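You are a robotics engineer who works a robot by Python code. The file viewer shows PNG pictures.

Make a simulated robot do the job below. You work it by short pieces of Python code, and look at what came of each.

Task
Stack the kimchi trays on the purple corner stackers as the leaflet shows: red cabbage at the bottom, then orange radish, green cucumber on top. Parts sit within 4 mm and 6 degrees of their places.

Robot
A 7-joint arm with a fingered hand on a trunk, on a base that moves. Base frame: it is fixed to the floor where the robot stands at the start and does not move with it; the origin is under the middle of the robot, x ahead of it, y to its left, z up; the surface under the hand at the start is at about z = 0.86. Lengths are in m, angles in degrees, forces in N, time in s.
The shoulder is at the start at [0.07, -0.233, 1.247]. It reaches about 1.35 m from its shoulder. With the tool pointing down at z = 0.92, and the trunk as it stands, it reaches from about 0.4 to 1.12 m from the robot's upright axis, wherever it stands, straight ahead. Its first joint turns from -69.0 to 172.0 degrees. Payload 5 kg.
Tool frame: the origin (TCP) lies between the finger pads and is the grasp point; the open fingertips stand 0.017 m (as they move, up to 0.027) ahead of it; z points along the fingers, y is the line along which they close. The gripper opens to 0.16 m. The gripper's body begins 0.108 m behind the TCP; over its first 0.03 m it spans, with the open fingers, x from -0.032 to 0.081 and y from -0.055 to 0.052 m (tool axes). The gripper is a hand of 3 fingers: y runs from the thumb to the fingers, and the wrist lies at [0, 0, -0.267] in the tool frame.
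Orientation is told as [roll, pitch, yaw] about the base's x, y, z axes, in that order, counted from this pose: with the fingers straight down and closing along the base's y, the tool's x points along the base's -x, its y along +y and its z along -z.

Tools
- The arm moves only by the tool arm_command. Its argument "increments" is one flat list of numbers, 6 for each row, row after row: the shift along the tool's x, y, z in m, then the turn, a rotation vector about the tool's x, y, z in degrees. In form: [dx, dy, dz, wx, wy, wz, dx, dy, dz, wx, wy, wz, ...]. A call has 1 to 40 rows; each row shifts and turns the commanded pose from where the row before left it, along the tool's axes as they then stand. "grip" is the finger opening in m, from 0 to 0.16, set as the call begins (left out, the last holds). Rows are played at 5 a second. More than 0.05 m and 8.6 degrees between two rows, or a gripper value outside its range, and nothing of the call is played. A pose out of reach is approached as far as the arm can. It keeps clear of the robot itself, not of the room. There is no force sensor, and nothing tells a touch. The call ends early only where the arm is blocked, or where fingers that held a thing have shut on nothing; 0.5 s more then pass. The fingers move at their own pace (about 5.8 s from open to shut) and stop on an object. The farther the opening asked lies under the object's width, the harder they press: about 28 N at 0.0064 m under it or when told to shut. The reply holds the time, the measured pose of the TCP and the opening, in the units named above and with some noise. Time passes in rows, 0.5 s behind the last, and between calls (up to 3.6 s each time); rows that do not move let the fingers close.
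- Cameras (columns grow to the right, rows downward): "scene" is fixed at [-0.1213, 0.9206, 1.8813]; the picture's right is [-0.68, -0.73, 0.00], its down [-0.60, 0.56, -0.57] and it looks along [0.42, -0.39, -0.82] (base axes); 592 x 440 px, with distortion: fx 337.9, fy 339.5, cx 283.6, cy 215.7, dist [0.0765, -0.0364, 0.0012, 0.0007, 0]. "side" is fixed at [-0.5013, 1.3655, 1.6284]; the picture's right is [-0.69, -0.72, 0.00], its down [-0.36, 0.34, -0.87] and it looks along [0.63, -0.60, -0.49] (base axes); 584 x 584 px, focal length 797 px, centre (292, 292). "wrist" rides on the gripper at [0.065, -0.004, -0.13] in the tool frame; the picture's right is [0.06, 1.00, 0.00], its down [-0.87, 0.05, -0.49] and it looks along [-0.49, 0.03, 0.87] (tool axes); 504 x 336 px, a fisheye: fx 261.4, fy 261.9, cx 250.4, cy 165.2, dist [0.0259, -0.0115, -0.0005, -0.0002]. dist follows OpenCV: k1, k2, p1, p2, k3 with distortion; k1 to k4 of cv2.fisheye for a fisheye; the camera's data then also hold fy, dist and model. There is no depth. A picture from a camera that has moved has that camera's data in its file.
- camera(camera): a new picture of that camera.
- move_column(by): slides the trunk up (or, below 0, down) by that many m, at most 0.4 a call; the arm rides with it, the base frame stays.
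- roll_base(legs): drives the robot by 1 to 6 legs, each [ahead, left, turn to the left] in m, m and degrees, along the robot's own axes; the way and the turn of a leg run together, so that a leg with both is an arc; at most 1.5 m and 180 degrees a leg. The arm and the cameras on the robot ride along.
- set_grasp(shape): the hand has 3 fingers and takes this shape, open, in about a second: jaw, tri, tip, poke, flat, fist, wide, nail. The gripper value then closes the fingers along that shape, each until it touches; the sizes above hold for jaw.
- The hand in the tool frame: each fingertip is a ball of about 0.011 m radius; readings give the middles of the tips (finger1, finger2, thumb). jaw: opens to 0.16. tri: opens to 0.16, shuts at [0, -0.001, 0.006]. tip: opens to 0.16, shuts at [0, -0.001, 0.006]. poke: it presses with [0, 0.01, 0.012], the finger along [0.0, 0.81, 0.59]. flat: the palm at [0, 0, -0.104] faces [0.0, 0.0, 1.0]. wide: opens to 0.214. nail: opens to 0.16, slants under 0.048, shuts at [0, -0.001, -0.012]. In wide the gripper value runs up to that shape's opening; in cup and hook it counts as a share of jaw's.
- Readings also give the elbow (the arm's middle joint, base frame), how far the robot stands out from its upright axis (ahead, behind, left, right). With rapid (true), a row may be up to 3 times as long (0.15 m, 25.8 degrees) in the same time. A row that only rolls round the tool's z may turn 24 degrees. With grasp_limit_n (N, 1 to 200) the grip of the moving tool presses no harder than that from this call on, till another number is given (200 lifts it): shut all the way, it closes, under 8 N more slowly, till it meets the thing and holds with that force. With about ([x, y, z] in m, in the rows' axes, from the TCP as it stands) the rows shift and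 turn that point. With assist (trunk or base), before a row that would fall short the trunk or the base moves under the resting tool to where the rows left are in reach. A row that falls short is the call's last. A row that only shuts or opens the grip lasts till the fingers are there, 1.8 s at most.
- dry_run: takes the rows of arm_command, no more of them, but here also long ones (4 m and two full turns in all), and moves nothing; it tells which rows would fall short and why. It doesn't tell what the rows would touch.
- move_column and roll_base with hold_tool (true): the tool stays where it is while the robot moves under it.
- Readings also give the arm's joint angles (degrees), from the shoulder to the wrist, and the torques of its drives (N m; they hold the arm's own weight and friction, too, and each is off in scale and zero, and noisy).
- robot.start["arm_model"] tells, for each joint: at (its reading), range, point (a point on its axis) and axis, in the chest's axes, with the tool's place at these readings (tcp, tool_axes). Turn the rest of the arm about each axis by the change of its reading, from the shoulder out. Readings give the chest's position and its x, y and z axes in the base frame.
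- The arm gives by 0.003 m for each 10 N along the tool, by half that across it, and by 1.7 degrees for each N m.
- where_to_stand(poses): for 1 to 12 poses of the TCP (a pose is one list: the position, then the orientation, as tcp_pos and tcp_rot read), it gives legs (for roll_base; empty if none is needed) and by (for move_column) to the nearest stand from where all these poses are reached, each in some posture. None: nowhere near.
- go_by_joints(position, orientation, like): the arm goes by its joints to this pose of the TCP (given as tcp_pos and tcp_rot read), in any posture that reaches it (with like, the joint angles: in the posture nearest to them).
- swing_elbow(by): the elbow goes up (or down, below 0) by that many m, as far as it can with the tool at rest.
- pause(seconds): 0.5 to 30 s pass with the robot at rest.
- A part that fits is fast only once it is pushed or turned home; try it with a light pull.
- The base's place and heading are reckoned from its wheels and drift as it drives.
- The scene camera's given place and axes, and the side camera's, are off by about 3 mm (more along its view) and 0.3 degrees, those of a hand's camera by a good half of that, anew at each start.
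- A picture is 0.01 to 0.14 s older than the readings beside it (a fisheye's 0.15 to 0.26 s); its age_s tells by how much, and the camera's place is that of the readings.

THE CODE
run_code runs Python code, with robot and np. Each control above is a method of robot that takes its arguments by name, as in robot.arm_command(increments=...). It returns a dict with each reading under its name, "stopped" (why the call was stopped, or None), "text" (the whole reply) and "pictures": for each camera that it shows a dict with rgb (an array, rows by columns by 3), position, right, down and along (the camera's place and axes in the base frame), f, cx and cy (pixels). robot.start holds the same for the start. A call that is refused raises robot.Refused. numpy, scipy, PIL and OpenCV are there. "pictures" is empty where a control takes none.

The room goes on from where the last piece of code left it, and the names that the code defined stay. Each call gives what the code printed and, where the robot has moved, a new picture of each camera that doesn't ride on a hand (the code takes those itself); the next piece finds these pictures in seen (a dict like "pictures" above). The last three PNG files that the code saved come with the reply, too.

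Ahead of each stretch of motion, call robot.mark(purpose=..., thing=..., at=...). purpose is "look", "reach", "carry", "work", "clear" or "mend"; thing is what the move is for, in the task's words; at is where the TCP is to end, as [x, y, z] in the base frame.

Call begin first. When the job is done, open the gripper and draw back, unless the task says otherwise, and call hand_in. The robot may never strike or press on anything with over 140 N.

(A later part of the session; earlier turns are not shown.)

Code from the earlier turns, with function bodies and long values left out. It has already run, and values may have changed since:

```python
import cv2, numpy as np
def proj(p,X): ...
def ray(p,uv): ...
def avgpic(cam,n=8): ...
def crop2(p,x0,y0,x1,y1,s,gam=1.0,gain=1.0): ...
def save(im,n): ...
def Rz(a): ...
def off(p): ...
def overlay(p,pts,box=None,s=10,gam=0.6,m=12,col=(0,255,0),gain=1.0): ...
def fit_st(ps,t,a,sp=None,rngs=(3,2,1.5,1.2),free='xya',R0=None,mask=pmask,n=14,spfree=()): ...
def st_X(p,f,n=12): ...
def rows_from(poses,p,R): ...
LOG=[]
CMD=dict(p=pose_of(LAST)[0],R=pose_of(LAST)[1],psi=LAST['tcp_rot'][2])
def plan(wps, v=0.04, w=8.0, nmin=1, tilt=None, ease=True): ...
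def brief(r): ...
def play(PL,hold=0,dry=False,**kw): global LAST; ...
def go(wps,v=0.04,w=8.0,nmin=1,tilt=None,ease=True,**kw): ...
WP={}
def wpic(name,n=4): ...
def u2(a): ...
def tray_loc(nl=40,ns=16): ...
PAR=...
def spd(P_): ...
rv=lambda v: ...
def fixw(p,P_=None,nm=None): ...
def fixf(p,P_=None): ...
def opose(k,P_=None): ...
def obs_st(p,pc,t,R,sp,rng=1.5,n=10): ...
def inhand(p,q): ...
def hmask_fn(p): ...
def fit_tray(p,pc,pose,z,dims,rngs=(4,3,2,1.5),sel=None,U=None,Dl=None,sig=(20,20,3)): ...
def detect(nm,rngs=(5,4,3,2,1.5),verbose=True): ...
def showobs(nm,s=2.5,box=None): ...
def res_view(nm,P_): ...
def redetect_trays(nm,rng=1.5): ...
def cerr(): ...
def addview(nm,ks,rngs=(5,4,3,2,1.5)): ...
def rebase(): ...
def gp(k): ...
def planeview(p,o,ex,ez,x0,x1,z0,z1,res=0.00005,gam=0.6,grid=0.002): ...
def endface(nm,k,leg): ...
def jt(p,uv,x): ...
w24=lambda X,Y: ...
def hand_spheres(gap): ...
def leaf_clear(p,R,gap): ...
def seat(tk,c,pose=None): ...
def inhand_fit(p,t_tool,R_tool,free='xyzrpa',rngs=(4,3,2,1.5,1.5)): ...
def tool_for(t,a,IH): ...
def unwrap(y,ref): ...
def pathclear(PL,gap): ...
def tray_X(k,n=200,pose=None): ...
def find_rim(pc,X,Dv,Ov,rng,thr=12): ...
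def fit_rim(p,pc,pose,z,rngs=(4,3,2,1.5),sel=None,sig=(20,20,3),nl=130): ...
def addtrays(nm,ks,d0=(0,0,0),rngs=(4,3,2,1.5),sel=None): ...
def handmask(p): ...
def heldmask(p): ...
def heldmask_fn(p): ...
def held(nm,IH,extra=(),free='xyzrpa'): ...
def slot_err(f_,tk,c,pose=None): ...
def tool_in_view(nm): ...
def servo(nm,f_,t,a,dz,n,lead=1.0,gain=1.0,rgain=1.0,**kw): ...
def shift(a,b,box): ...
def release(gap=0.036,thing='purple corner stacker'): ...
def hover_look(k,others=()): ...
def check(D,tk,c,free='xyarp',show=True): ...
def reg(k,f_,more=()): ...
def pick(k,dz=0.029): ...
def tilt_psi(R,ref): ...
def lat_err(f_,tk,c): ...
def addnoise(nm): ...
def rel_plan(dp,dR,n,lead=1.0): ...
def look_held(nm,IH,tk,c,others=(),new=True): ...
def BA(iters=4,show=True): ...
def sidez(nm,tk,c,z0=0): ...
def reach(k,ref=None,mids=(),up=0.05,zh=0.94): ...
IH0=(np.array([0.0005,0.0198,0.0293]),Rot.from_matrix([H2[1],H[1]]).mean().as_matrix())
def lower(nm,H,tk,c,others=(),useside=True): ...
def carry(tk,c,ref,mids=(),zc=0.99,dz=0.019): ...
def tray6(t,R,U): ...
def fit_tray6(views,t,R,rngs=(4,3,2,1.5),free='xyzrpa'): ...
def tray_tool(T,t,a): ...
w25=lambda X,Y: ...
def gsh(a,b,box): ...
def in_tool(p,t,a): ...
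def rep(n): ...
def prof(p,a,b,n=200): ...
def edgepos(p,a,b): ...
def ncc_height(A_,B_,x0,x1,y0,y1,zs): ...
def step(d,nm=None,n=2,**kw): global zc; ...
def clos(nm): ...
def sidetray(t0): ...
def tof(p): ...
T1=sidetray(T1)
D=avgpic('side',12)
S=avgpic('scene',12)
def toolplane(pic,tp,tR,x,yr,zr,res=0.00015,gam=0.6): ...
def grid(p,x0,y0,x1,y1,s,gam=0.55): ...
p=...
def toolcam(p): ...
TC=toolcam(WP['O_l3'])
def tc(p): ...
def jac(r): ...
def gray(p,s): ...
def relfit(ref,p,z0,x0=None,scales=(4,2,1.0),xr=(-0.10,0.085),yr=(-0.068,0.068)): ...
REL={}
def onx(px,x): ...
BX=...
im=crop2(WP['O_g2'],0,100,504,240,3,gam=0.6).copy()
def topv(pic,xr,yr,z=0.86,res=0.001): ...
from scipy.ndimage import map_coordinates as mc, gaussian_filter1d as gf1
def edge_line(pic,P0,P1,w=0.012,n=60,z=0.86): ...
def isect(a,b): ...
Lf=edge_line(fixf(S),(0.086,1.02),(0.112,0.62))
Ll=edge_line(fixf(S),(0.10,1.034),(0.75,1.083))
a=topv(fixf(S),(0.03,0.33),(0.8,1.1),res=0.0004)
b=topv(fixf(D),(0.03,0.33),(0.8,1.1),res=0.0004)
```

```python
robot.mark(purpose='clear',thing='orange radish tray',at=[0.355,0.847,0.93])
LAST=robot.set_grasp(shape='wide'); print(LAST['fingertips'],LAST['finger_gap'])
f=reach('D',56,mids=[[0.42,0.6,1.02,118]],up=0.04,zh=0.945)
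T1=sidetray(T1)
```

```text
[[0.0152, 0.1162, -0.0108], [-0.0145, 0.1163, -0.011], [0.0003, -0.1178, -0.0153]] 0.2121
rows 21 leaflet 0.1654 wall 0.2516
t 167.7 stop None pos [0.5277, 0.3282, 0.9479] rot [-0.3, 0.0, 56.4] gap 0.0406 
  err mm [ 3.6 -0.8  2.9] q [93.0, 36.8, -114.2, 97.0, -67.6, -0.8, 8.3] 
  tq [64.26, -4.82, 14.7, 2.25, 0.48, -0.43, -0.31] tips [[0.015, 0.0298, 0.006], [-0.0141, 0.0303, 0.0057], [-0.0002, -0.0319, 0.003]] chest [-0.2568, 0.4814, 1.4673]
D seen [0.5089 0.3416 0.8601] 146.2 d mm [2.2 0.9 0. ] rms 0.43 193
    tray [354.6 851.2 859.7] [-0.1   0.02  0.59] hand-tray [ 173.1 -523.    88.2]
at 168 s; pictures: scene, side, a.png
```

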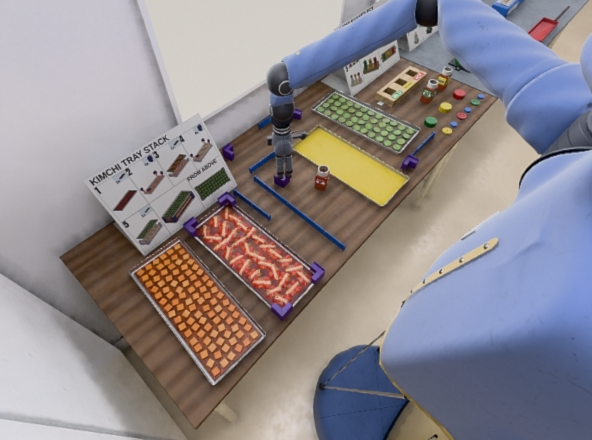

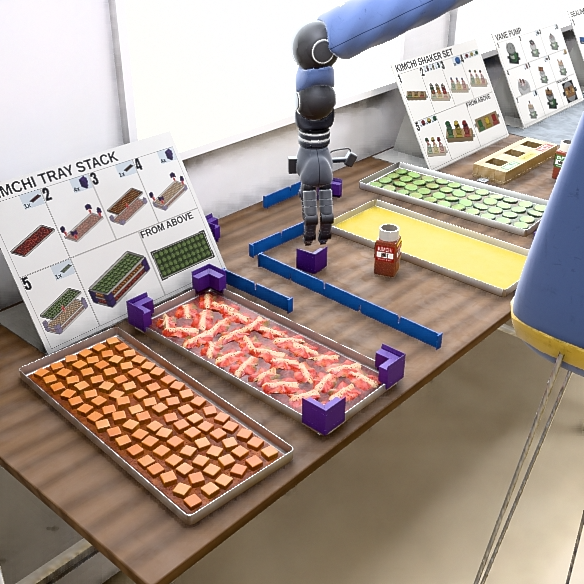

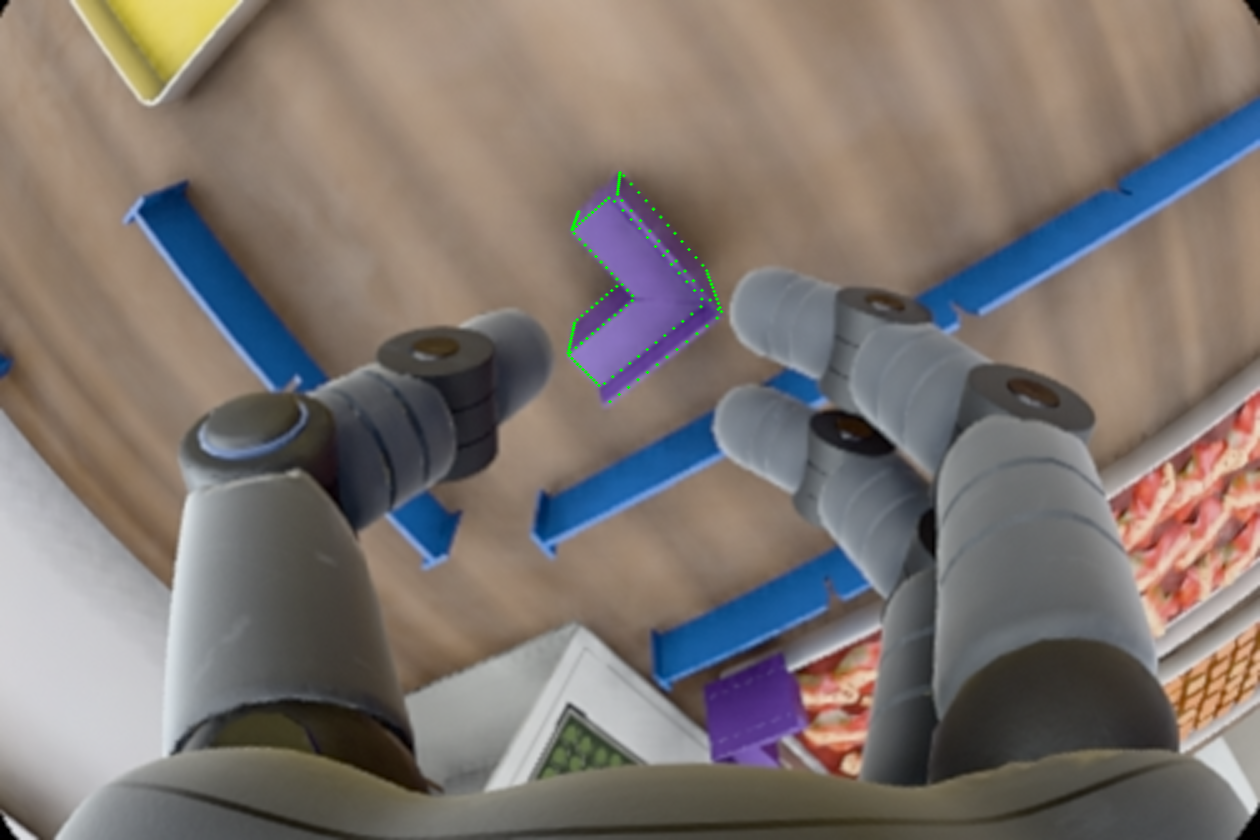

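```python
S2=avgpic('scene',8); D2=avgpic('side',8)
reg('D',f); pick('D'); zg=LAST['tcp_pos'][2]; zcmd=CMD['p'][2]
rebase(); s=CMD['p'].copy(); ps=CMD['psi']; g=np.array([0.531,1.004,0])-0.021*u2(146.5)
PL=plan([[s[0],s[1],s[2]+0.04,ps],[s[0],s[1],0.985,ps],[0.47,0.66,1.0,ps],[g[0],g[1],0.985,56.5],[g[0],g[1],0.93,56.5],[g[0],g[1],zg+0.006,56.5]],tilt=[0,0])
assert pathclear(PL,0.015)>0.004
robot.mark(purpose='carry',thing='purple corner stacker (as a prop for the orange tray)',at=[g[0],g[1],zg]); play(PL)
p=wpic('P_h'); D=avgpic('side',4)
fP=fit_st([fixf(D)],p['tp']+p['tR']@IH0[0],0,spd(PAR),(3,2,1.5,1.2),free='xyz',R0=p['tR']@IH0[1],n=20); print(fP['t'],fP['rms'])
save(np.hstack([crop2(p,100,0,400,336,2),overlay(fixf(D),st_X(D,fP,6),m=28,s=12)]),'a.png')
```

```text
... 'FR_h': 0.15, 'FR_h2': 0.11, 'FR_h3': 0.12, 'O_h': 0.16, 'D_h': 0.36}
wc [-0.75 -2.77 -2.8   0.06 -0.06  0.02] +- [0.32 0.28 2.33 0.07 0.07 0.06]
zt [860.26] +- [2.4]
D [506.95 340.77 146.13  -0.  ] +- [0.38 0.37 0.31 0.01]
n_D_h [-1.34 -0.54 -0.58 -0.06  0.11  0.02] +- [0.49 0.5  0.63 0.11 0.11 0.12]
t 169.2 stop None pos [0.525, 0.3297, 0.89] rot [0.0, 0.1, 56.3] gap 0.0406 
  err mm [-0.5  0.2  0.2] q [88.7, 35.4, -115.4, 93.8, -64.1, -3.0, 6.7] 
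  tq [65.67, -3.09, 14.19, 3.18, 0.56, -0.56, -0.27] tips [[0.015, 0.0298, 0.006], [-0.0141, 0.0303, 0.0057], [-0.0002, -0.0319, 0.003]] chest [-0.2562, 0.4823, 1.4706]
t 171.2 stop None pos [0.5249, 0.3296, 0.8901] rot [0.0, 0.1, 56.3] gap 0.0167 
  err mm [-0.6  0.1  0.3] q [88.7, 35.4, -115.4, 93.9, -64.1, -3.1, 6.7] 
  tq [65.04, -3.83, 14.48, 2.84, 0.5, -0.5, -0.37] tips [[0.0155, 0.0157, 0.0066], [-0.0143, 0.0147, 0.0061], [-0.0001, -0.019, 0.0044]] chest [-0.2563, 0.4823, 1.4706]
rows 23 leaflet 0.0702 wall 0.1856
Traceback (most recent call last):
  File "code84", line 6, in <module>
    robot.mark(purpose='carry',thing='purple corner stacker (as a prop for the orange tray)',at=[g[0],g[1],zg]); play(PL)
                                                                                                                 ~~~~^^^^
  File "code15", line 31, in play
    assert d.startswith('every row is in reach'),d
           ~~~~~~~~~~~~^^^^^^^^^^^^^^^^^^^^^^^^^
AssertionError: would fall short: row 18, 19, 20, 21, 22, 23 (row 18: the arm would meet the robot's body; short by 0.01 m and 0.0 degrees; no clear posture reaches the last pose from here; it does with the base 0.071 m ahead and 0.071 to the left and the trunk moved by -0.15; it does with the tool turned by [25.0, -17.0, 0.0] degrees about the base axes; with assist the robot looks for a place from which the rows are in reach)
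fingertips at the last pose, as now bent (base frame): [[0.53, 0.988, 0.89], [0.547, 1.013, 0.89], [0.567, 0.982, 0.891]]
at 171 s; pictures: scene, side
```

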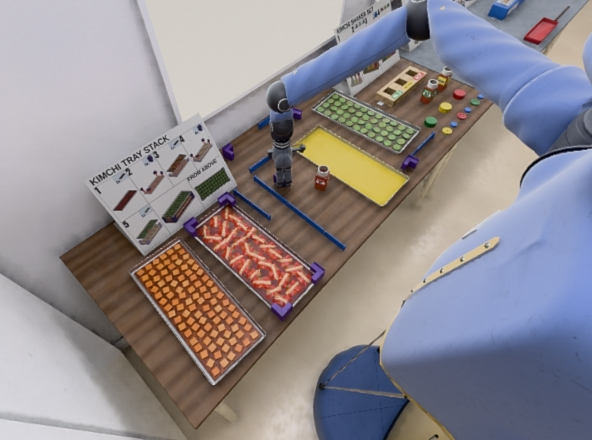

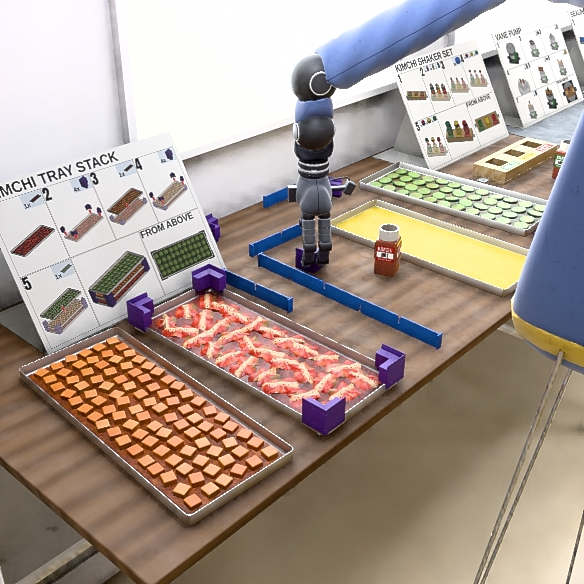

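```python
def dr(wps,tilt=[0,0],full=False):
    PL=plan(wps,v=0.08,w=16,tilt=tilt,ease=False); rows=rows_from([(a,b) for a,b,c in PL],CMD['p'],CMD['R']); t=robot.dry_run(increments=rows.ravel().tolist())['text']
    return 'ok' if t.startswith('every row') else (t.split('\n')[0] if full else t[t.find('('):][:400].split('\n')[0])+' n=%d'%len(PL)
for x,y in[(0.16,0.985),(0.2,0.985),(0.25,0.985),(0.35,0.985),(0.45,0.99),(0.5,0.99),(0.5,0.95),(0.5,0.92),(0.35,0.9),(0.35,0.93),(0.2,0.92),(0.2,0.85),(0.11,0.85)]:
    print(x,y,dr([[0.52,0.33,0.99,56],[x,y,0.99,56],[x,y,0.89,56]]))
print(robot.where_to_stand(poses=[[0.55,0.993,0.89,0,0,56],[0.78,0.03,0.89,0,0,-115],[0.46,-0.2,0.875,0,0,8],[0.25,-0.105,0.89,0,0,-125],[0.79,0.39,0.89,0,0,-33]])['text'])
```

```text
0.16 0.985 (row 10: the arm would meet the robot's body; short by 0.011 m and 0.0 degrees; no clear posture reaches the last pose from here; it does with the base 0.071 m ahead and 0.071 to the left; it does with the tool turned by [8.0, 12.0, 0.0] degrees about the base axes; with assist the robot looks for a place from which the rows are in reach) n=11
0.2 0.985 (row 11: the arm would meet the robot's body; short by 0.067 m and 0.0 degrees; no clear posture reaches the last pose from here; it does with the base 0.071 m ahead and 0.071 to the left; it does with the tool turned by [8.0, 12.0, 0.0] degrees about the base axes; with assist the robot looks for a place from which the rows are in reach) n=11
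0.25 0.985 (row 10: the arm would meet the robot's body; short by 0.06 m and 0.0 degrees; no clear posture reaches the last pose from here; it does with the base 0.071 m ahead and 0.071 to the left; it does with the tool turned by [8.0, 12.0, 0.0] degrees about the base axes; with assist the robot looks for a place from which the rows are in reach) n=10
0.35 0.985 (row 10: the arm would meet the robot's body; short by 0.06 m and 0.0 degrees; no clear posture reaches the last pose from here; it does with the base 0.071 m ahead and 0.071 to the left; it does with the tool turned by [8.0, 12.0, 0.0] degrees about the base axes; with assist the robot looks for a place from which the rows are in reach) n=10
0.45 0.99 (row 9: the arm would meet the robot's body; short by 0.021 m and 0.0 degrees; no clear posture reaches the last pose from here; it does with the base 0.071 m ahead and 0.071 to the left; it does with the tool turned by [15.0, 3.0, 0.0] degrees about the base axes; with assist the robot looks for a place from which the rows are in reach) n=10
0.5 0.99 (row 9: the arm would meet the robot's body; short by 0.04 m and 0.0 degrees; no clear posture reaches the last pose from here; it does with the base 0.071 m ahead and 0.071 to the left; it does with the tool turned by [12.0, -8.0, 0.0] degrees about the base axes; with assist the robot looks for a place from which the rows are in reach) n=10
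0.5 0.95 (row 9: the arm would meet the robot's body; short by 0.069 m and 0.0 degrees; no clear posture reaches the last pose from here; it does with the base 0.1 m ahead and 0.0 to the left; it does with the tool turned by [15.0, 3.0, 0.0] degrees about the base axes; with assist the robot looks for a place from which the rows are in reach) n=9
0.5 0.92 (row 9: the arm would meet the robot's body; short by 0.028 m and 0.0 degrees; the last pose is in reach with the trunk moved by -0.1 m; with assist the robot looks for a place from which the rows are in reach) n=9
0.35 0.9 ok
0.35 0.93 ok
0.2 0.92 ok
0.2 0.85 ok
0.11 0.85 ok
legs: [[0.225, 0.075, 0.0]]
by: 0.0
at 171 s; pictures: scene, side
```

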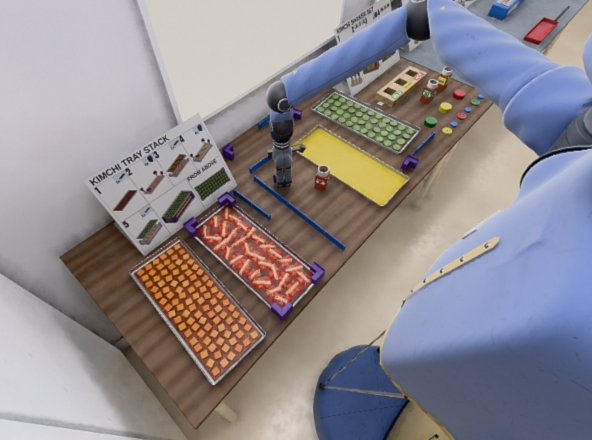

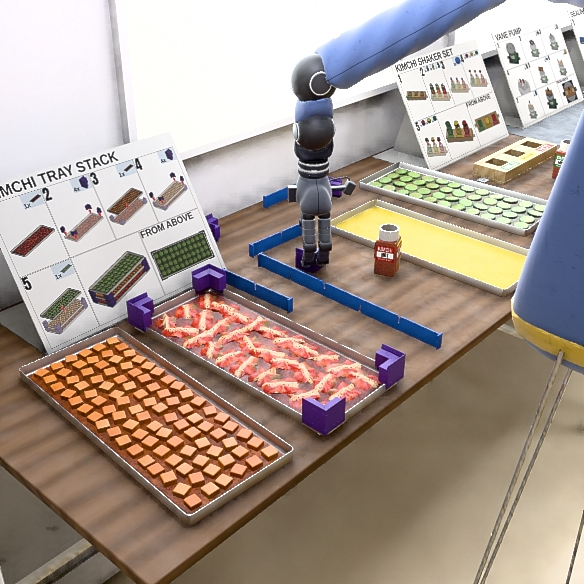

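```python
for dx,dy in[(0.0,0.08),(0.0,0.10),(0.0,0.12),(0.03,0.08),(0.03,0.10),(0.05,0.08)]:
    sh=np.array([dx,dy,0,0]); print(dx,dy)
    for nm,w in[('prop',[0.55,0.993,0.888,56]),('end',[0.49,0.925,0.89,191]),('A',[0.776,0.027,0.888,-114]),('C',[0.788,0.392,0.888,-33]),('G',[0.546,-0.187,0.86,8]),('NR',[0.156,0.513,0.94,139])]:
        w=np.array(w)-sh; print('   ',nm,dr([[0.52,0.33,0.99,56],w+[0,0,0.1,0],w])[:90])
```

```text
0.0 0.08
    prop (row 9: the arm would meet the robot's body; short by 0.056 m and 0.0 degrees; no clear po
    end ok
    A ok
    C ok
    G ok
    NR ok
0.0 0.1
    prop (row 9: the arm would meet the robot's body; short by 0.03 m and 0.0 degrees; the last pos
    end ok
    A (row 12: joint 3 at its end (1 is at the shoulder); short by 0.011 m and 2.0 degrees; anot
    C ok
    G ok
    NR ok
0.0 0.12
    prop ok
    end ok
    A (row 12: joint 3 at its end (1 is at the shoulder); short by 0.023 m and 4.0 degrees; anot
    C ok
    G ok
    NR ok
0.03 0.08
    prop (row 9: the arm would meet the robot's body; short by 0.033 m and 0.0 degrees; the last po
    end ok
    A ok
    C ok
    G ok
    NR ok
0.03 0.1
    prop ok
    end ok
    A ok
    C ok
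    G ok
    NR ok
0.05 0.08
    prop (row 9: the arm would meet the robot's body; short by 0.017 m and 0.0 degrees; the last po
    end ok
    A ok
    C ok
    G ok
    NR ok
at 171 s; pictures: scene, side
```

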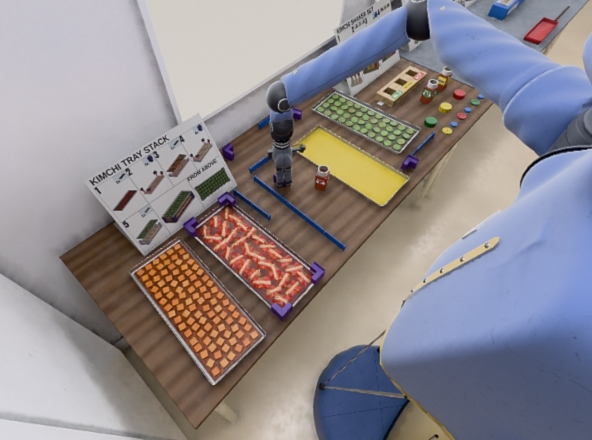

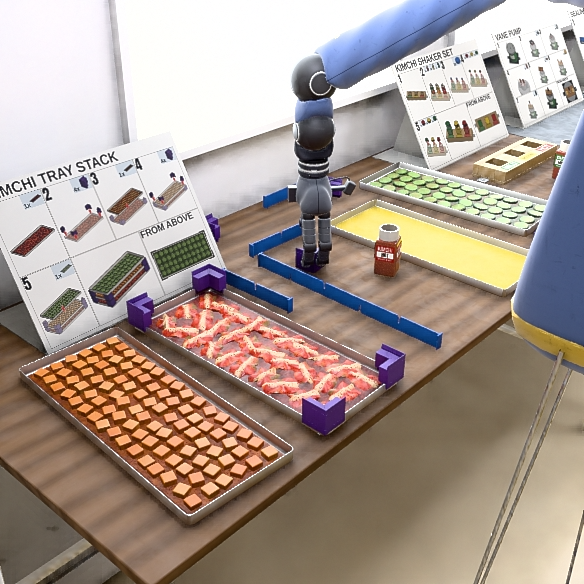

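```python
AXB=np.array([-0.2644,0.49,0])
for th in(6,8,10):
    print(th)
    for nm,w in[('prop',[0.55,0.993,0.885,56]),('end',[0.49,0.925,0.89,191]),('A',[0.776,0.027,0.888,-114]),('C',[0.788,0.392,0.888,-33]),('G',[0.546,-0.187,0.86,8]),('G180',[0.546,-0.187,0.86,188]),('NR',[0.156,0.513,0.94,139]),('H',[0.25,-0.104,0.888,-124.6]),('FR',[0.59,0.546,0.94,229])]:
        w=np.r_[Rz(-th)@(np.array(w[:3])-AXB)+AXB,w[3]-th]; print('   ',nm,dr([[0.52,0.33,0.99,56],w+[0,0,0.1,0],w])[:120])
```

```text
6
    prop (row 8: the arm would meet the robot's body; short by 0.015 m and 0.0 degrees; no clear posture reaches the last pose fr
    end ok
    A ok
    C ok
    G ok
    G180 ok
    NR ok
    H ok
    FR ok
8
    prop (row 8: joint 2 at its end (1 is at the shoulder); short by 0.067 m and 0.0 degrees; no clear posture reaches the last p
    end ok
    A ok
    C ok
    G ok
    G180 ok
    NR ok
    H ok
    FR ok
10
    prop (row 8: the arm would meet the robot's body; short by 0.046 m and 0.0 degrees; no clear posture reaches the last pose fr
    end ok
    A ok
    C ok
    G ok
    G180 ok
    NR ok
    H ok
    FR ok
at 171 s; pictures: scene, side
```

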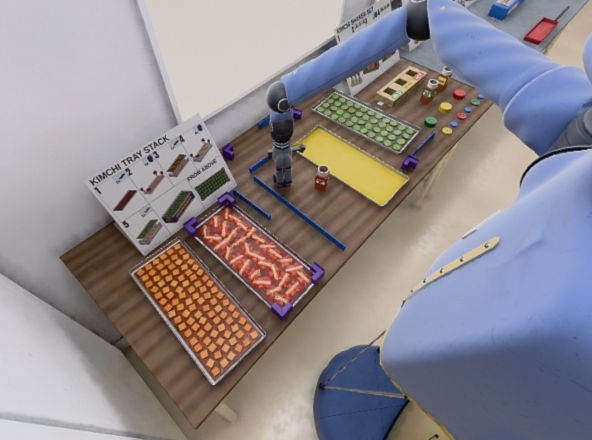

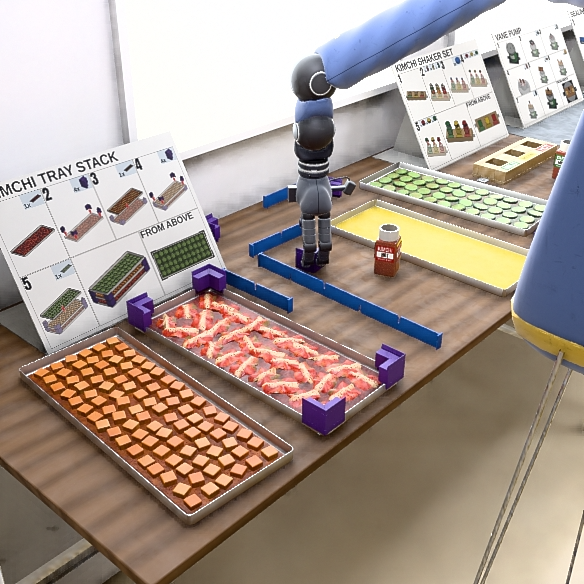

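```python
TT=[('prop',[0.555,0.998,0.882,56]),('end',[0.49,0.925,0.89,191]),('A',[0.776,0.027,0.888,-114]),('C',[0.788,0.392,0.888,-33]),('G',[0.546,-0.187,0.86,8]),('G180',[0.546,-0.187,0.86,188]),('NR',[0.156,0.513,0.94,139]),('H',[0.25,-0.104,0.888,-124.6]),('FR',[0.59,0.546,0.94,229])]
for dx,dy,th in[(0,0,14),(0,0,18),(0.04,0,10),(0.04,0.03,8),(0.04,0.05,6),(0.04,0.07,4),(0.04,0.10,0)]:
    print(dx,dy,th,end=': ')
    for nm,w in TT:
        w=np.r_[Rz(-th)@(np.array(w[:3])-AXB-[dx,dy,0])+AXB,w[3]-th]; o=dr([[0.52,0.33,0.99,56],w+[0,0,0.1,0],w]); print(nm,o[:60],end=' | ')
    print()
print(LAST['stands out'])
```

```text
0 0 14: prop ok | end ok | A ok | C ok | G ok | G180 ok | NR ok | H ok | FR ok | 
0 0 18: prop ok | end ok | A ok | C ok | G ok | G180 ok | NR ok | H ok | FR ok | 
0.04 0 10: prop (row 8: joint 2 at its end (1 is at the shoulder); short by  | end ok | A ok | C ok | G ok | G180 ok | NR ok | H ok | FR ok | 
0.04 0.03 8: prop (row 8: the arm would meet the robot's body; short by 0.003  | end ok | A ok | C ok | G ok | G180 ok | NR ok | H ok | FR ok | 
0.04 0.05 6: prop ok | end ok | A ok | C ok | G ok | G180 ok | NR ok | H ok | FR ok | 
0.04 0.07 4: prop ok | end ok | A ok | C ok | G ok | G180 ok | NR ok | H ok | FR ok | 
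0.04 0.1 0: prop (row 9: the arm would meet the robot's body; short by 0.009  | end ok | A ok | C ok | G ok | G180 ok | NR ok | H ok | FR ok | 
[0.848, 0.28, 0.28, 0.635]
at 171 s; pictures: scene, side
```

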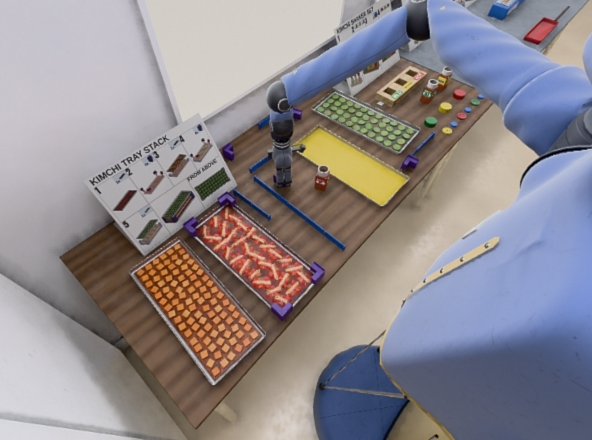

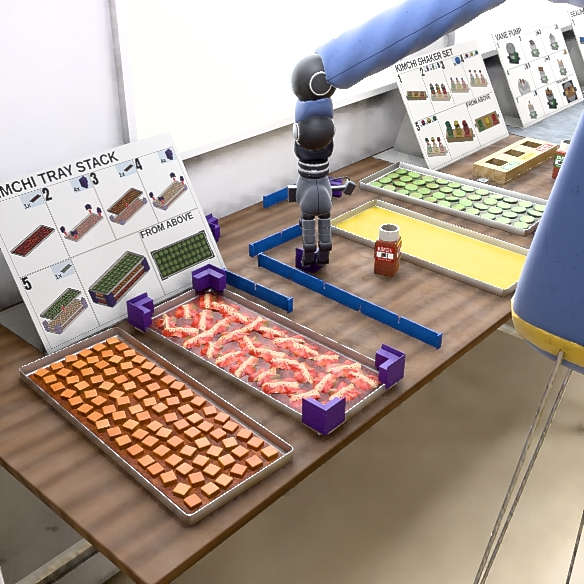

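```python
g=np.array([0.531,1.004,0])-0.021*u2(146.5)
robot.mark(purpose='carry',thing='purple corner stacker (as a prop for the orange tray)',at=[g[0],g[1],zg])
rebase(); s=CMD['p'].copy(); ps=CMD['psi']
go([[s[0],s[1],s[2]+0.05,ps],[s[0]-0.01,s[1]+0.01,0.995,ps],[0.47,0.42,1.0,48]],tilt=[0,0])
LAST=robot.roll_base(legs=[[0,0,16]]); print(LAST['text']); CMD['psi']+=16; rebase()
p=wpic('Z1',6); pc=fixw(p)
for nm_,t,a in[('red',*opose('tR')),('orange',T1[0],0.59)]:
    ps_,o,rms=fit_rim(p,pc,[t[0],t[1],a],0.860,(8,6,4,2,1.5)); print(nm_,(ps_-[t[0],t[1],a])*[1e3,1e3,1],len(o[1]),rms)
save(overlay(pc,np.vstack([tray_X('tR',100),tray6(T1[0],T1[1],tray_loc(100,40)[0])]),box=(0,0,504,336),s=2.5,gam=0.8),'a.png')
```

```text
t 173.2 stop None pos [0.4704, 0.4201, 1.0016] rot [0.2, 0.0, 47.8] gap 0.0163 
  err mm [0.4 0.1 1.6] q [95.0, 31.9, -110.2, 105.0, -71.9, -0.4, 29.4] 
  tq [63.28, -4.35, 15.03, 2.82, 0.56, -0.38, -0.37] tips [[0.0155, 0.0157, 0.0066], [-0.0143, 0.0147, 0.0061], [-0.0001, -0.019, 0.0044]] chest [-0.2569, 0.4831, 1.4663]
clock: 174.7
tcp_pos: [0.4585, 0.6338, 1.0014]
tcp_rot: [0.2, 0.0, 64.7]
finger_gap: 0.0163
shape: wide
fingertips: [[0.0155, 0.0157, 0.0066], [-0.0143, 0.0147, 0.0061], [-0.0001, -0.019, 0.0044]]
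joint angles: [95.1, 31.9, -110.3, 105.1, -72.0, -0.5, 29.5]
joint torques: [63.47, -5.44, 15.29, 2.67, 0.63, -0.4, -0.39]
elbow: [0.4455, 0.2323, 1.4968]
trunk travel left (down, up): [-0.858, 0.082]
robot x, y, heading: [-0.2664, 0.4865, 21.7]
stands out: [0.79, 0.28, 0.28, 0.595]
chest position: [-0.257, 0.4846, 1.4662]
chest axes: [[0.9287, 0.3709, -0.0046], [-0.3709, 0.9287, 0.0039], [0.0057, -0.0019, 1.0]]
red [-0.0013  3.6771  0.429 ] 101 0.06555796087843742
orange [-0.9565  3.2582  0.3283] 211 0.12340810050393199
at 175 s; pictures: scene, side, a.png
```

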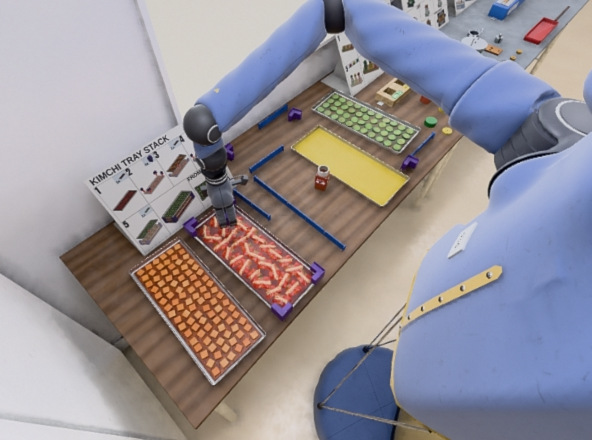

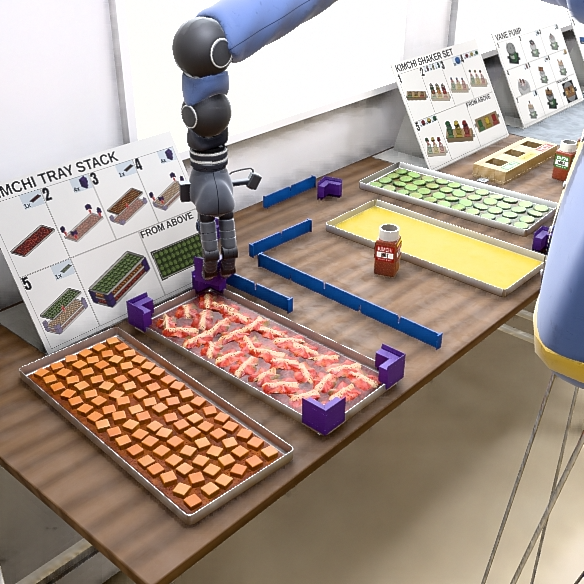

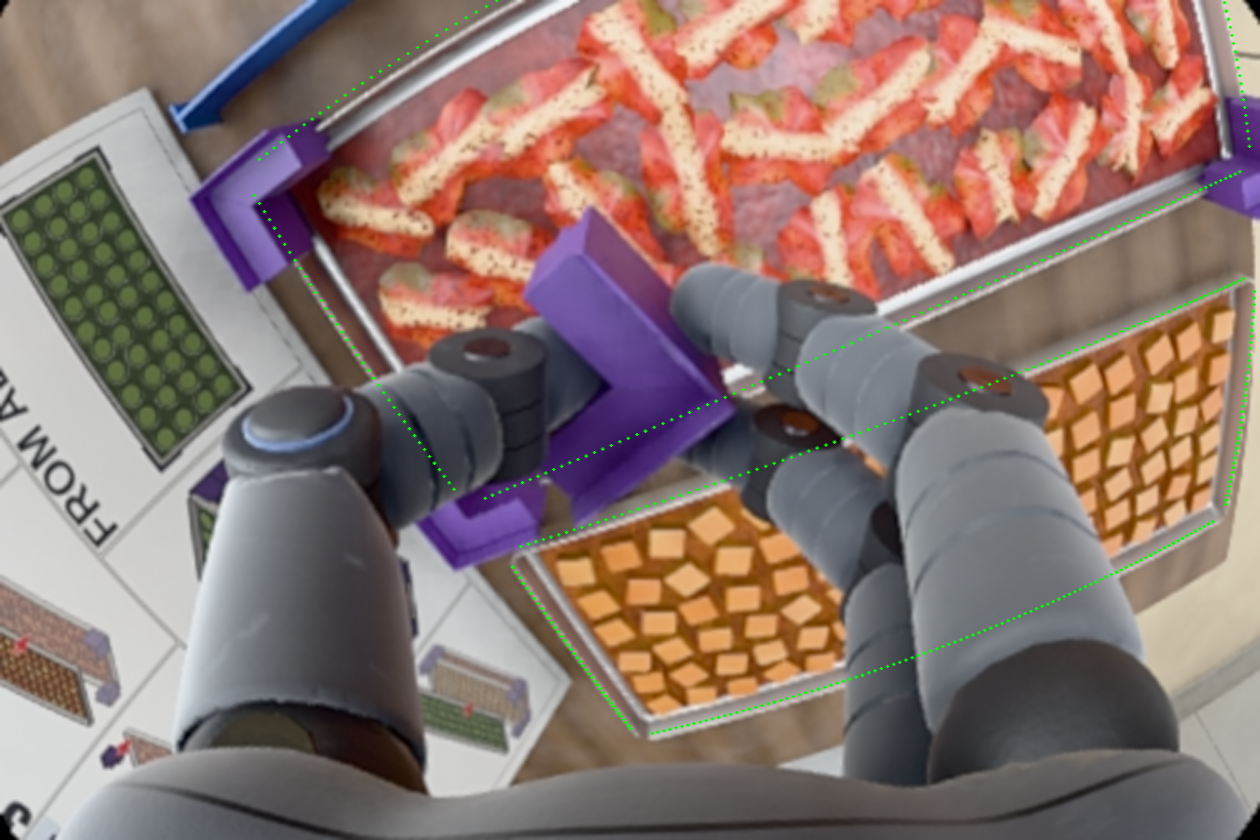

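```python
DR=dict(th=-0.34,d=np.array([-0.0008,0.0002,0]),c=np.array([-0.2664,0.4865,0]))
def toold(p): return Rz(DR['th'])@(np.array(p)-DR['c'])+DR['c']+DR['d']
def fixr(r):
    r=dict(r); r['tcp_pos']=np.round(toold(r['tcp_pos']),4).tolist(); r['tcp_rot']=[r['tcp_rot'][0],r['tcp_rot'][1],round(r['tcp_rot'][2]+DR['th'],2)]; return r
def play(PL,hold=0,dry=False,pre=0,**kw):
    global LAST
    rows=rows_from([(a,b) for a,b,c in PL],CMD['p'],CMD['R']) if PL else np.zeros((0,6))
    rows=np.vstack([np.zeros((pre,6)),rows,np.zeros((hold,6))]); assert len(rows)<=40,len(rows)
    if len(PL)>5 or dry:
        d=robot.dry_run(increments=rows.ravel().tolist())['text']
        if dry: print(len(rows),d); return
        assert d.startswith('every row is in reach'),d
    r=fixr(robot.arm_command(increments=rows.ravel().tolist(),**kw)); LAST=r
    if PL: CMD.update(p=PL[-1][0],R=PL[-1][1],psi=PL[-1][2])
    LOG.append(({k:v for k,v in r.items() if k!='pictures'},dict(CMD))); brief(r)
    if r['stopped']: print(r['text']); raise RuntimeError('stopped')
    return r
def avgpic(cam,n=8):
    ps=[robot.camera(camera=cam)['pictures'][cam] for i in range(n)]
    p=dict(ps[-1]); p['rgb']=np.mean([q['rgb'].astype(np.float32) for q in ps],0)
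    for k in('position','right','down','along'): p[k]=np.mean([q[k] for q in ps],0)
    if cam=='wrist':
        p['position']=toold(p['position'])
        for k in('right','down','along'): p[k]=Rz(DR['th'])@p[k]
    return p
def shape(s):
    global LAST
    LAST=fixr(robot.set_grasp(shape=s)); print('t',LAST['clock'],s,LAST['finger_gap'],LAST['tcp_pos'])
def wait(s):
    global LAST
    LAST=fixr(robot.pause(seconds=s)); print('t',LAST['clock'],LAST['tcp_pos'],LAST['finger_gap'],LAST['joint torques'][:3])
LAST=fixr(LAST); rebase()
PL=plan([[g[0]-0.02,g[1]-0.03,1.0,57],[g[0],g[1],0.975,56.5],[g[0],g[1],0.93,56.5],[g[0],g[1],zg+0.004,56.5]],tilt=[0,0])
assert pathclear(PL,0.015)>0.004
play(PL)
p=wpic('P_h'); D=avgpic('side',4)
fP=fit_st([fixf(D)],p['tp']+p['tR']@IH0[0],0,spd(PAR),(3,2,1.5,1.2),free='xyz',R0=p['tR']@IH0[1],n=20); print(fP['t'],fP['rms'],p['tp']+p['tR']@IH0[0])
ps_,o,rms=fit_rim(p,fixw(p),[T1[0][0],T1[0][1],0.59],0.860,(8,6,4,2,1.5)); print((ps_-[T1[0][0],T1[0][1],0.59])*[1e3,1e3,1],len(o[1]),rms)
save(np.hstack([crop2(p,50,0,450,336,2),overlay(fixf(D),st_X(D,fP,6),m=28,s=12)]),'a.png')
```

```text
rows 14 leaflet 0.0697 wall 0.1856
t 177.9 stop None pos [0.5494, 0.9957, 0.8933] rot [-0.2, 0.0, 56.46] gap 0.0163 
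  err mm [ 0.9  3.3 -0.8] q [83.4, -14.6, -120.5, 32.0, -68.1, 19.8, 17.2] 
  tq [75.64, -6.22, 8.24, -2.19, 0.57, -0.58, -0.37] tips [[0.0155, 0.0157, 0.0066], [-0.0143, 0.0147, 0.0061], [-0.0001, -0.019, 0.0044]] chest [-0.2568, 0.4894, 1.4683]
[0.5225 1.0082 0.871 ] 0.3174796604157549 [0.5327 1.0062 0.8639]
[-0.8471  2.4592  0.0479] 53 0.042883116360210506
at 178 s; pictures: scene, side, a.png
```

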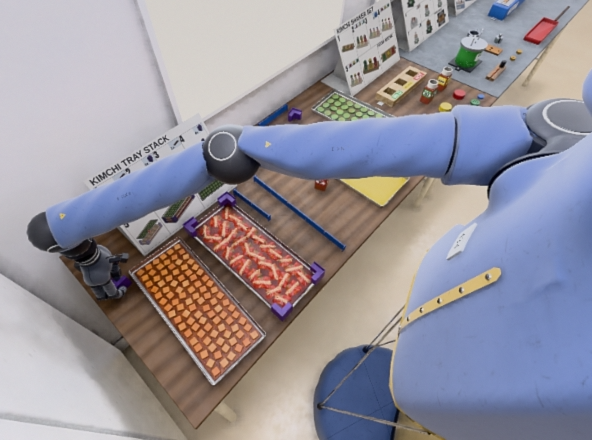

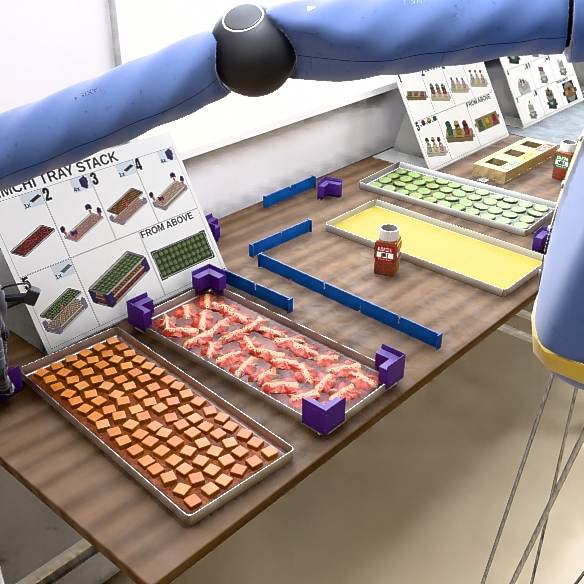

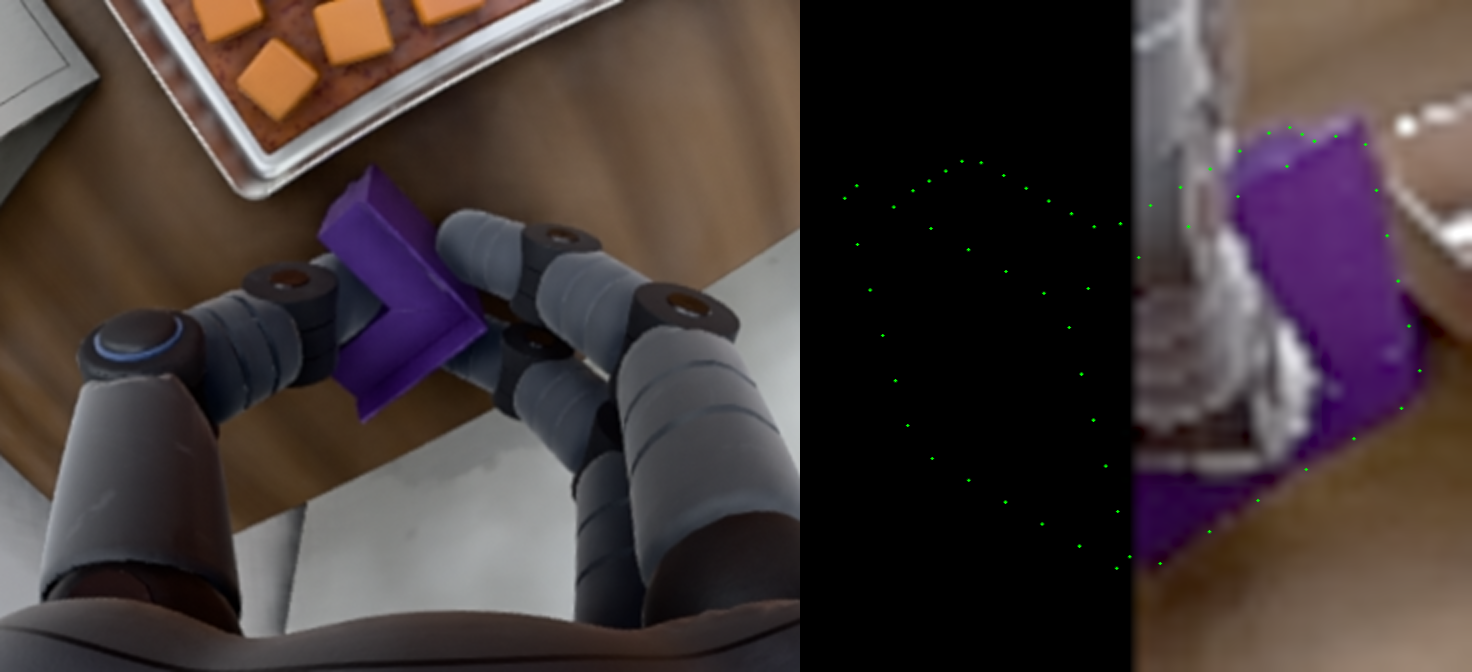

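```python
play(rel_plan(np.array([0,0,-0.0042]),np.eye(3),2))
release(0.036,'purple corner stacker (prop)')
p=wpic('P_r'); fP=fit_st([fixw(p)],np.array([0.533,1.005,0.860]),146.5,spd(PAR),(6,5,4,3,2,1.5),mask=hmask_fn(p)); print(fP['t'],fP['a'],fP['rms'])
T1=sidetray(T1); aO=np.degrees(np.arctan2(T1[1][1,0],T1[1][0,0])); ge=T1[0]+0.145*u2(aO)
rebase(); c=CMD['p'].copy(); p0=CMD['psi']
PL=plan([[c[0],c[1],c[2]+0.045,p0],[c[0]-0.01,c[1]-0.02,0.965,p0+15],[ge[0],ge[1],0.96,165],[ge[0],ge[1],0.93,180+aO],[ge[0],ge[1],0.897,180+aO]],tilt=[0,0])
print(len(PL),pathclear(PL,0.06))
robot.mark(purpose='reach',thing='orange radish tray',at=[ge[0],ge[1],0.869]); play(PL,grip=0.204,grasp_limit_n=200)
p=wpic('E_h'); ps_,o,rms=fit_rim(p,fixw(p),[T1[0][0],T1[0][1],aO],0.860,(8,6,4,2,1.5)); print((ps_-[T1[0][0],T1[0][1],aO])*[1e3,1e3,1],len(o[1]),rms)
save(crop2(p,0,0,504,336,2),'a.png')
```

```text
t 178.5 stop None pos [0.5493, 0.9952, 0.8902] rot [-0.2, -0.1, 56.46] gap 0.0155 
  err mm [-0.1 -0.5  1.1] q [83.1, -14.7, -120.6, 31.7, -67.8, 19.8, 17.1] 
  tq [74.46, -6.79, 8.38, -1.49, 0.52, -0.4, -0.39] tips [[0.0155, 0.0157, 0.0066], [-0.0145, 0.0167, 0.0066], [-0.0001, -0.019, 0.0044]] chest [-0.2568, 0.4893, 1.4682]
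t 180.2 stop None pos [0.5477, 0.9922, 0.8898] rot [-0.2, -0.1, 56.46] gap 0.0372 
  err mm [-1.6 -3.  -2.9] q [83.3, -14.0, -120.0, 33.2, -67.8, 19.0, 17.7] 
  tq [76.14, -6.86, 8.52, -2.04, 0.56, -0.43, -0.33] tips [[0.0154, 0.0287, 0.0063], [-0.0153, 0.0287, 0.0062], [-0.0001, -0.0303, 0.0037]] chest [-0.2566, 0.4891, 1.4681]
[0.5322 1.004  0.86  ] 147.02082920793322 0.2814874001776307
    tray [354.8 851.1 859.7] [-0.12  0.01  0.6 ] hand-tray [192.9 141.1  30.1]
rows 20 leaflet 0.0579 wall 0.1747
20 0.0579
t 185.3 stop None pos [0.5021, 0.8543, 0.8986] rot [0.0, -0.3, -179.64] gap 0.2038 
  err mm [2.3 1.7 1.6] q [94.2, 3.6, -126.9, 74.0, -55.5, 13.5, -85.8] 
  tq [73.07, -3.01, 12.15, -0.58, 0.51, -0.65, -0.31] tips [[0.0146, 0.1127, -0.009], [-0.0147, 0.1132, -0.0093], [0.0003, -0.113, -0.0094]] chest [-0.2567, 0.4885, 1.4672]
[-0.7694  2.1592 -0.0698] 183 0.23081817299631605
at 185 s; pictures: scene, side, a.png
```

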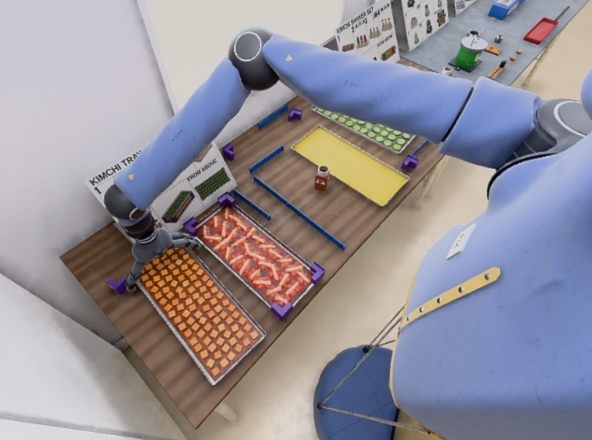

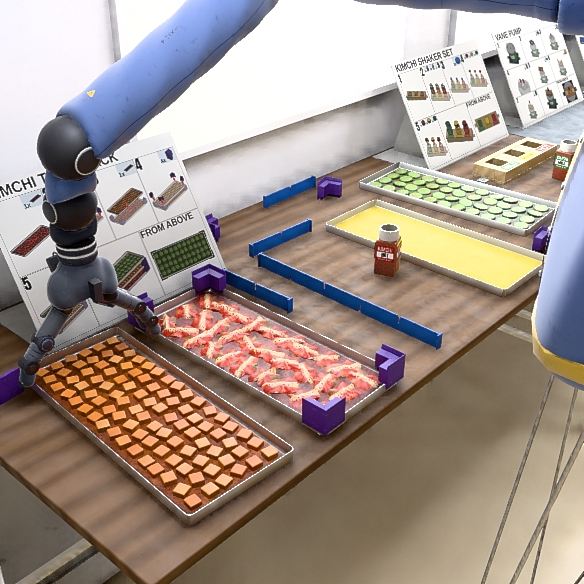

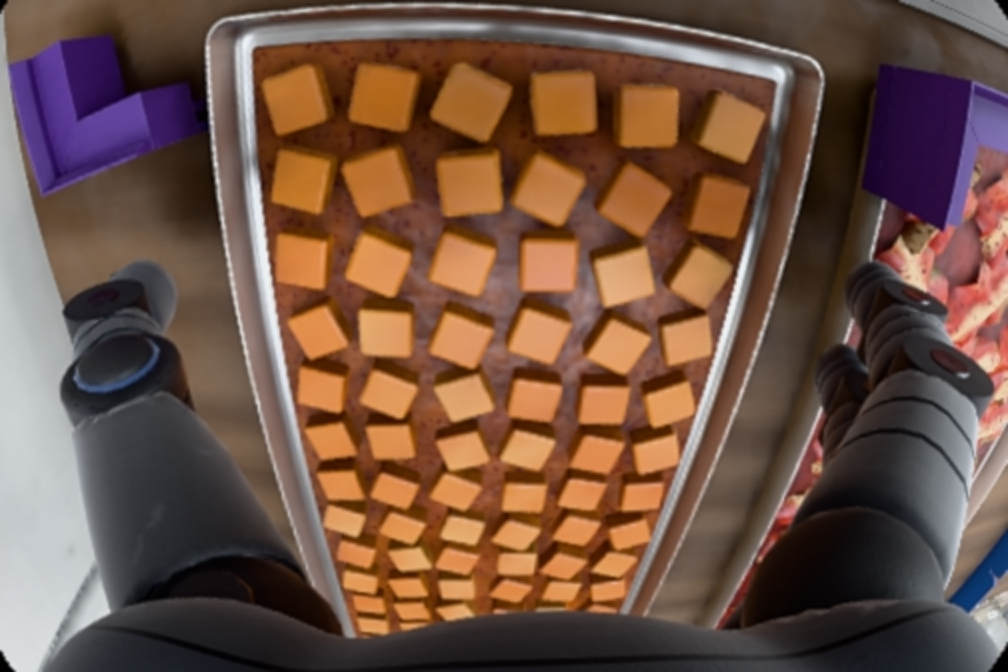

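```python
tv=np.array([ps_[0],ps_[1],0.860]); av=ps_[2]; ge=tv+0.145*u2(av)
rebase(); go([[ge[0],ge[1],0.885,180+av],[ge[0],ge[1],0.8692,180+av]],v=0.012,tilt=[0,0],grip=0.2)
play([],hold=2,grip=0.17); assert 0.184<LAST['finger_gap']<0.194
wpic('E_g',2)
def Ry(a): return rv(np.array([0,a,0.]))
def sm(u): u=np.clip(u,0,1); return u*u*(3-2*u)
rebase(); N0=tv-0.2267*u2(av); Rt=Rz(av); hp=Rt.T@(CMD['p']-N0); hR=Rt.T@CMD['R']; ps0=CMD['psi']
def piv(th,ga,sag): R=Rz(av+ga)@Ry(-th); return (N0+R@hp+[0,0,sag],R@hR,ps0+ga)
PL=[piv(0,0,0.002)]+[piv(7.2*sm(i/7),11.4*sm((i-6)/7),0.0035) for i in range(1,14)]
robot.mark(purpose='carry',thing='orange radish tray (far end onto the prop)',at=piv(6.02,11.4,0)[0].tolist())
play(PL); Tp=(N0+Rz(av+11.4)@Ry(-7.2)@[0.2267,0,0]-[-0.0008,0.002,0],Rz(av+11.4)@Ry(-7.2))
Dq=avgpic('side',1); assert LAST['finger_gap']>0.184
play([piv(6.7,11.4,0.003),piv(6.2,11.4,0.002),piv(6.02,11.4,0.0)])
fit_tray6([(Dq,fixf(Dq))],*Tp); T1=sidetray((N0+Rz(av+11.4)@Ry(-6.02)@[0.2267,0,0]-[-0.0008,0.002,0],Rz(av+11.4)@Ry(-6.02)))
p=wpic('E_s'); print(relfit(WP['E_g'],p,-0.005,xr=(-0.1,0.06))); save(crop2(p,0,0,504,336,2),'a.png')
```

```text
t 186.4 stop None pos [0.498, 0.8526, 0.8669] rot [0.4, 0.0, -179.14] gap 0.2004 
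  err mm [-1.  -2.  -2.3] q [92.1, 2.7, -127.8, 72.4, -54.6, 12.4, -86.5] 
  tq [75.19, -3.16, 12.45, -0.61, 0.56, -0.57, -0.33] tips [[0.0151, 0.1101, -0.0064], [-0.0146, 0.1095, -0.0065], [-0.0003, -0.1109, -0.0092]] chest [-0.2565, 0.4885, 1.4671]
t 187.5 stop None pos [0.4992, 0.8537, 0.8687] rot [0.4, 0.3, -179.14] gap 0.1927 
  err mm [ 0.2 -0.9 -0.5] q [92.2, 2.7, -127.8, 72.6, -54.6, 12.1, -86.4] 
  tq [71.7, -3.69, 11.34, -0.55, 0.25, -0.37, -0.35] tips [[0.0147, 0.1042, -0.003], [-0.015, 0.1041, -0.0032], [0.0005, -0.105, -0.0035]] chest [-0.2569, 0.4883, 1.4671]
t 190.7 stop None pos [0.4867, 0.9265, 0.9202] rot [0.2, 7.6, -168.04] gap 0.1915 
  err mm [-0.7  0.2  1.5] q [96.1, -2.9, -127.5, 73.6, -54.9, 7.9, -91.0] 
  tq [82.74, -2.22, 14.56, -3.25, 0.85, -1.69, -0.42] tips [[0.0151, 0.1053, -0.0028], [-0.015, 0.1047, -0.0024], [0.0005, -0.105, -0.0035]] chest [-0.2559, 0.49, 1.4662]
t 191.9 stop None pos [0.4871, 0.9272, 0.9088] rot [0.3, 6.2, -167.84] gap 0.1915 
  err mm [-1.4  0.7  1.1] q [95.2, -3.3, -127.8, 71.7, -54.6, 9.5, -92.3] 
  tq [78.52, -3.56, 13.45, -1.88, 0.44, -0.87, -0.19] tips [[0.0155, 0.104, -0.0035], [-0.015, 0.1047, -0.0024], [0.0005, -0.105, -0.0035]] chest [-0.256, 0.49, 1.4663]
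tray [348.3 895.7 889.4] [-0.27 -7.7  11.69] n [213] rms 0.13
    tray [349.5 896.4 883.3] [-0.21 -6.12 11.87] hand-tray [137.6  30.8  25.5]
(array([-0.0254, -0.1231,  0.8138, -0.2623, -0.2711,  0.0302]), np.float32(0.076654))
at 192 s; pictures: scene, side, a.png
```

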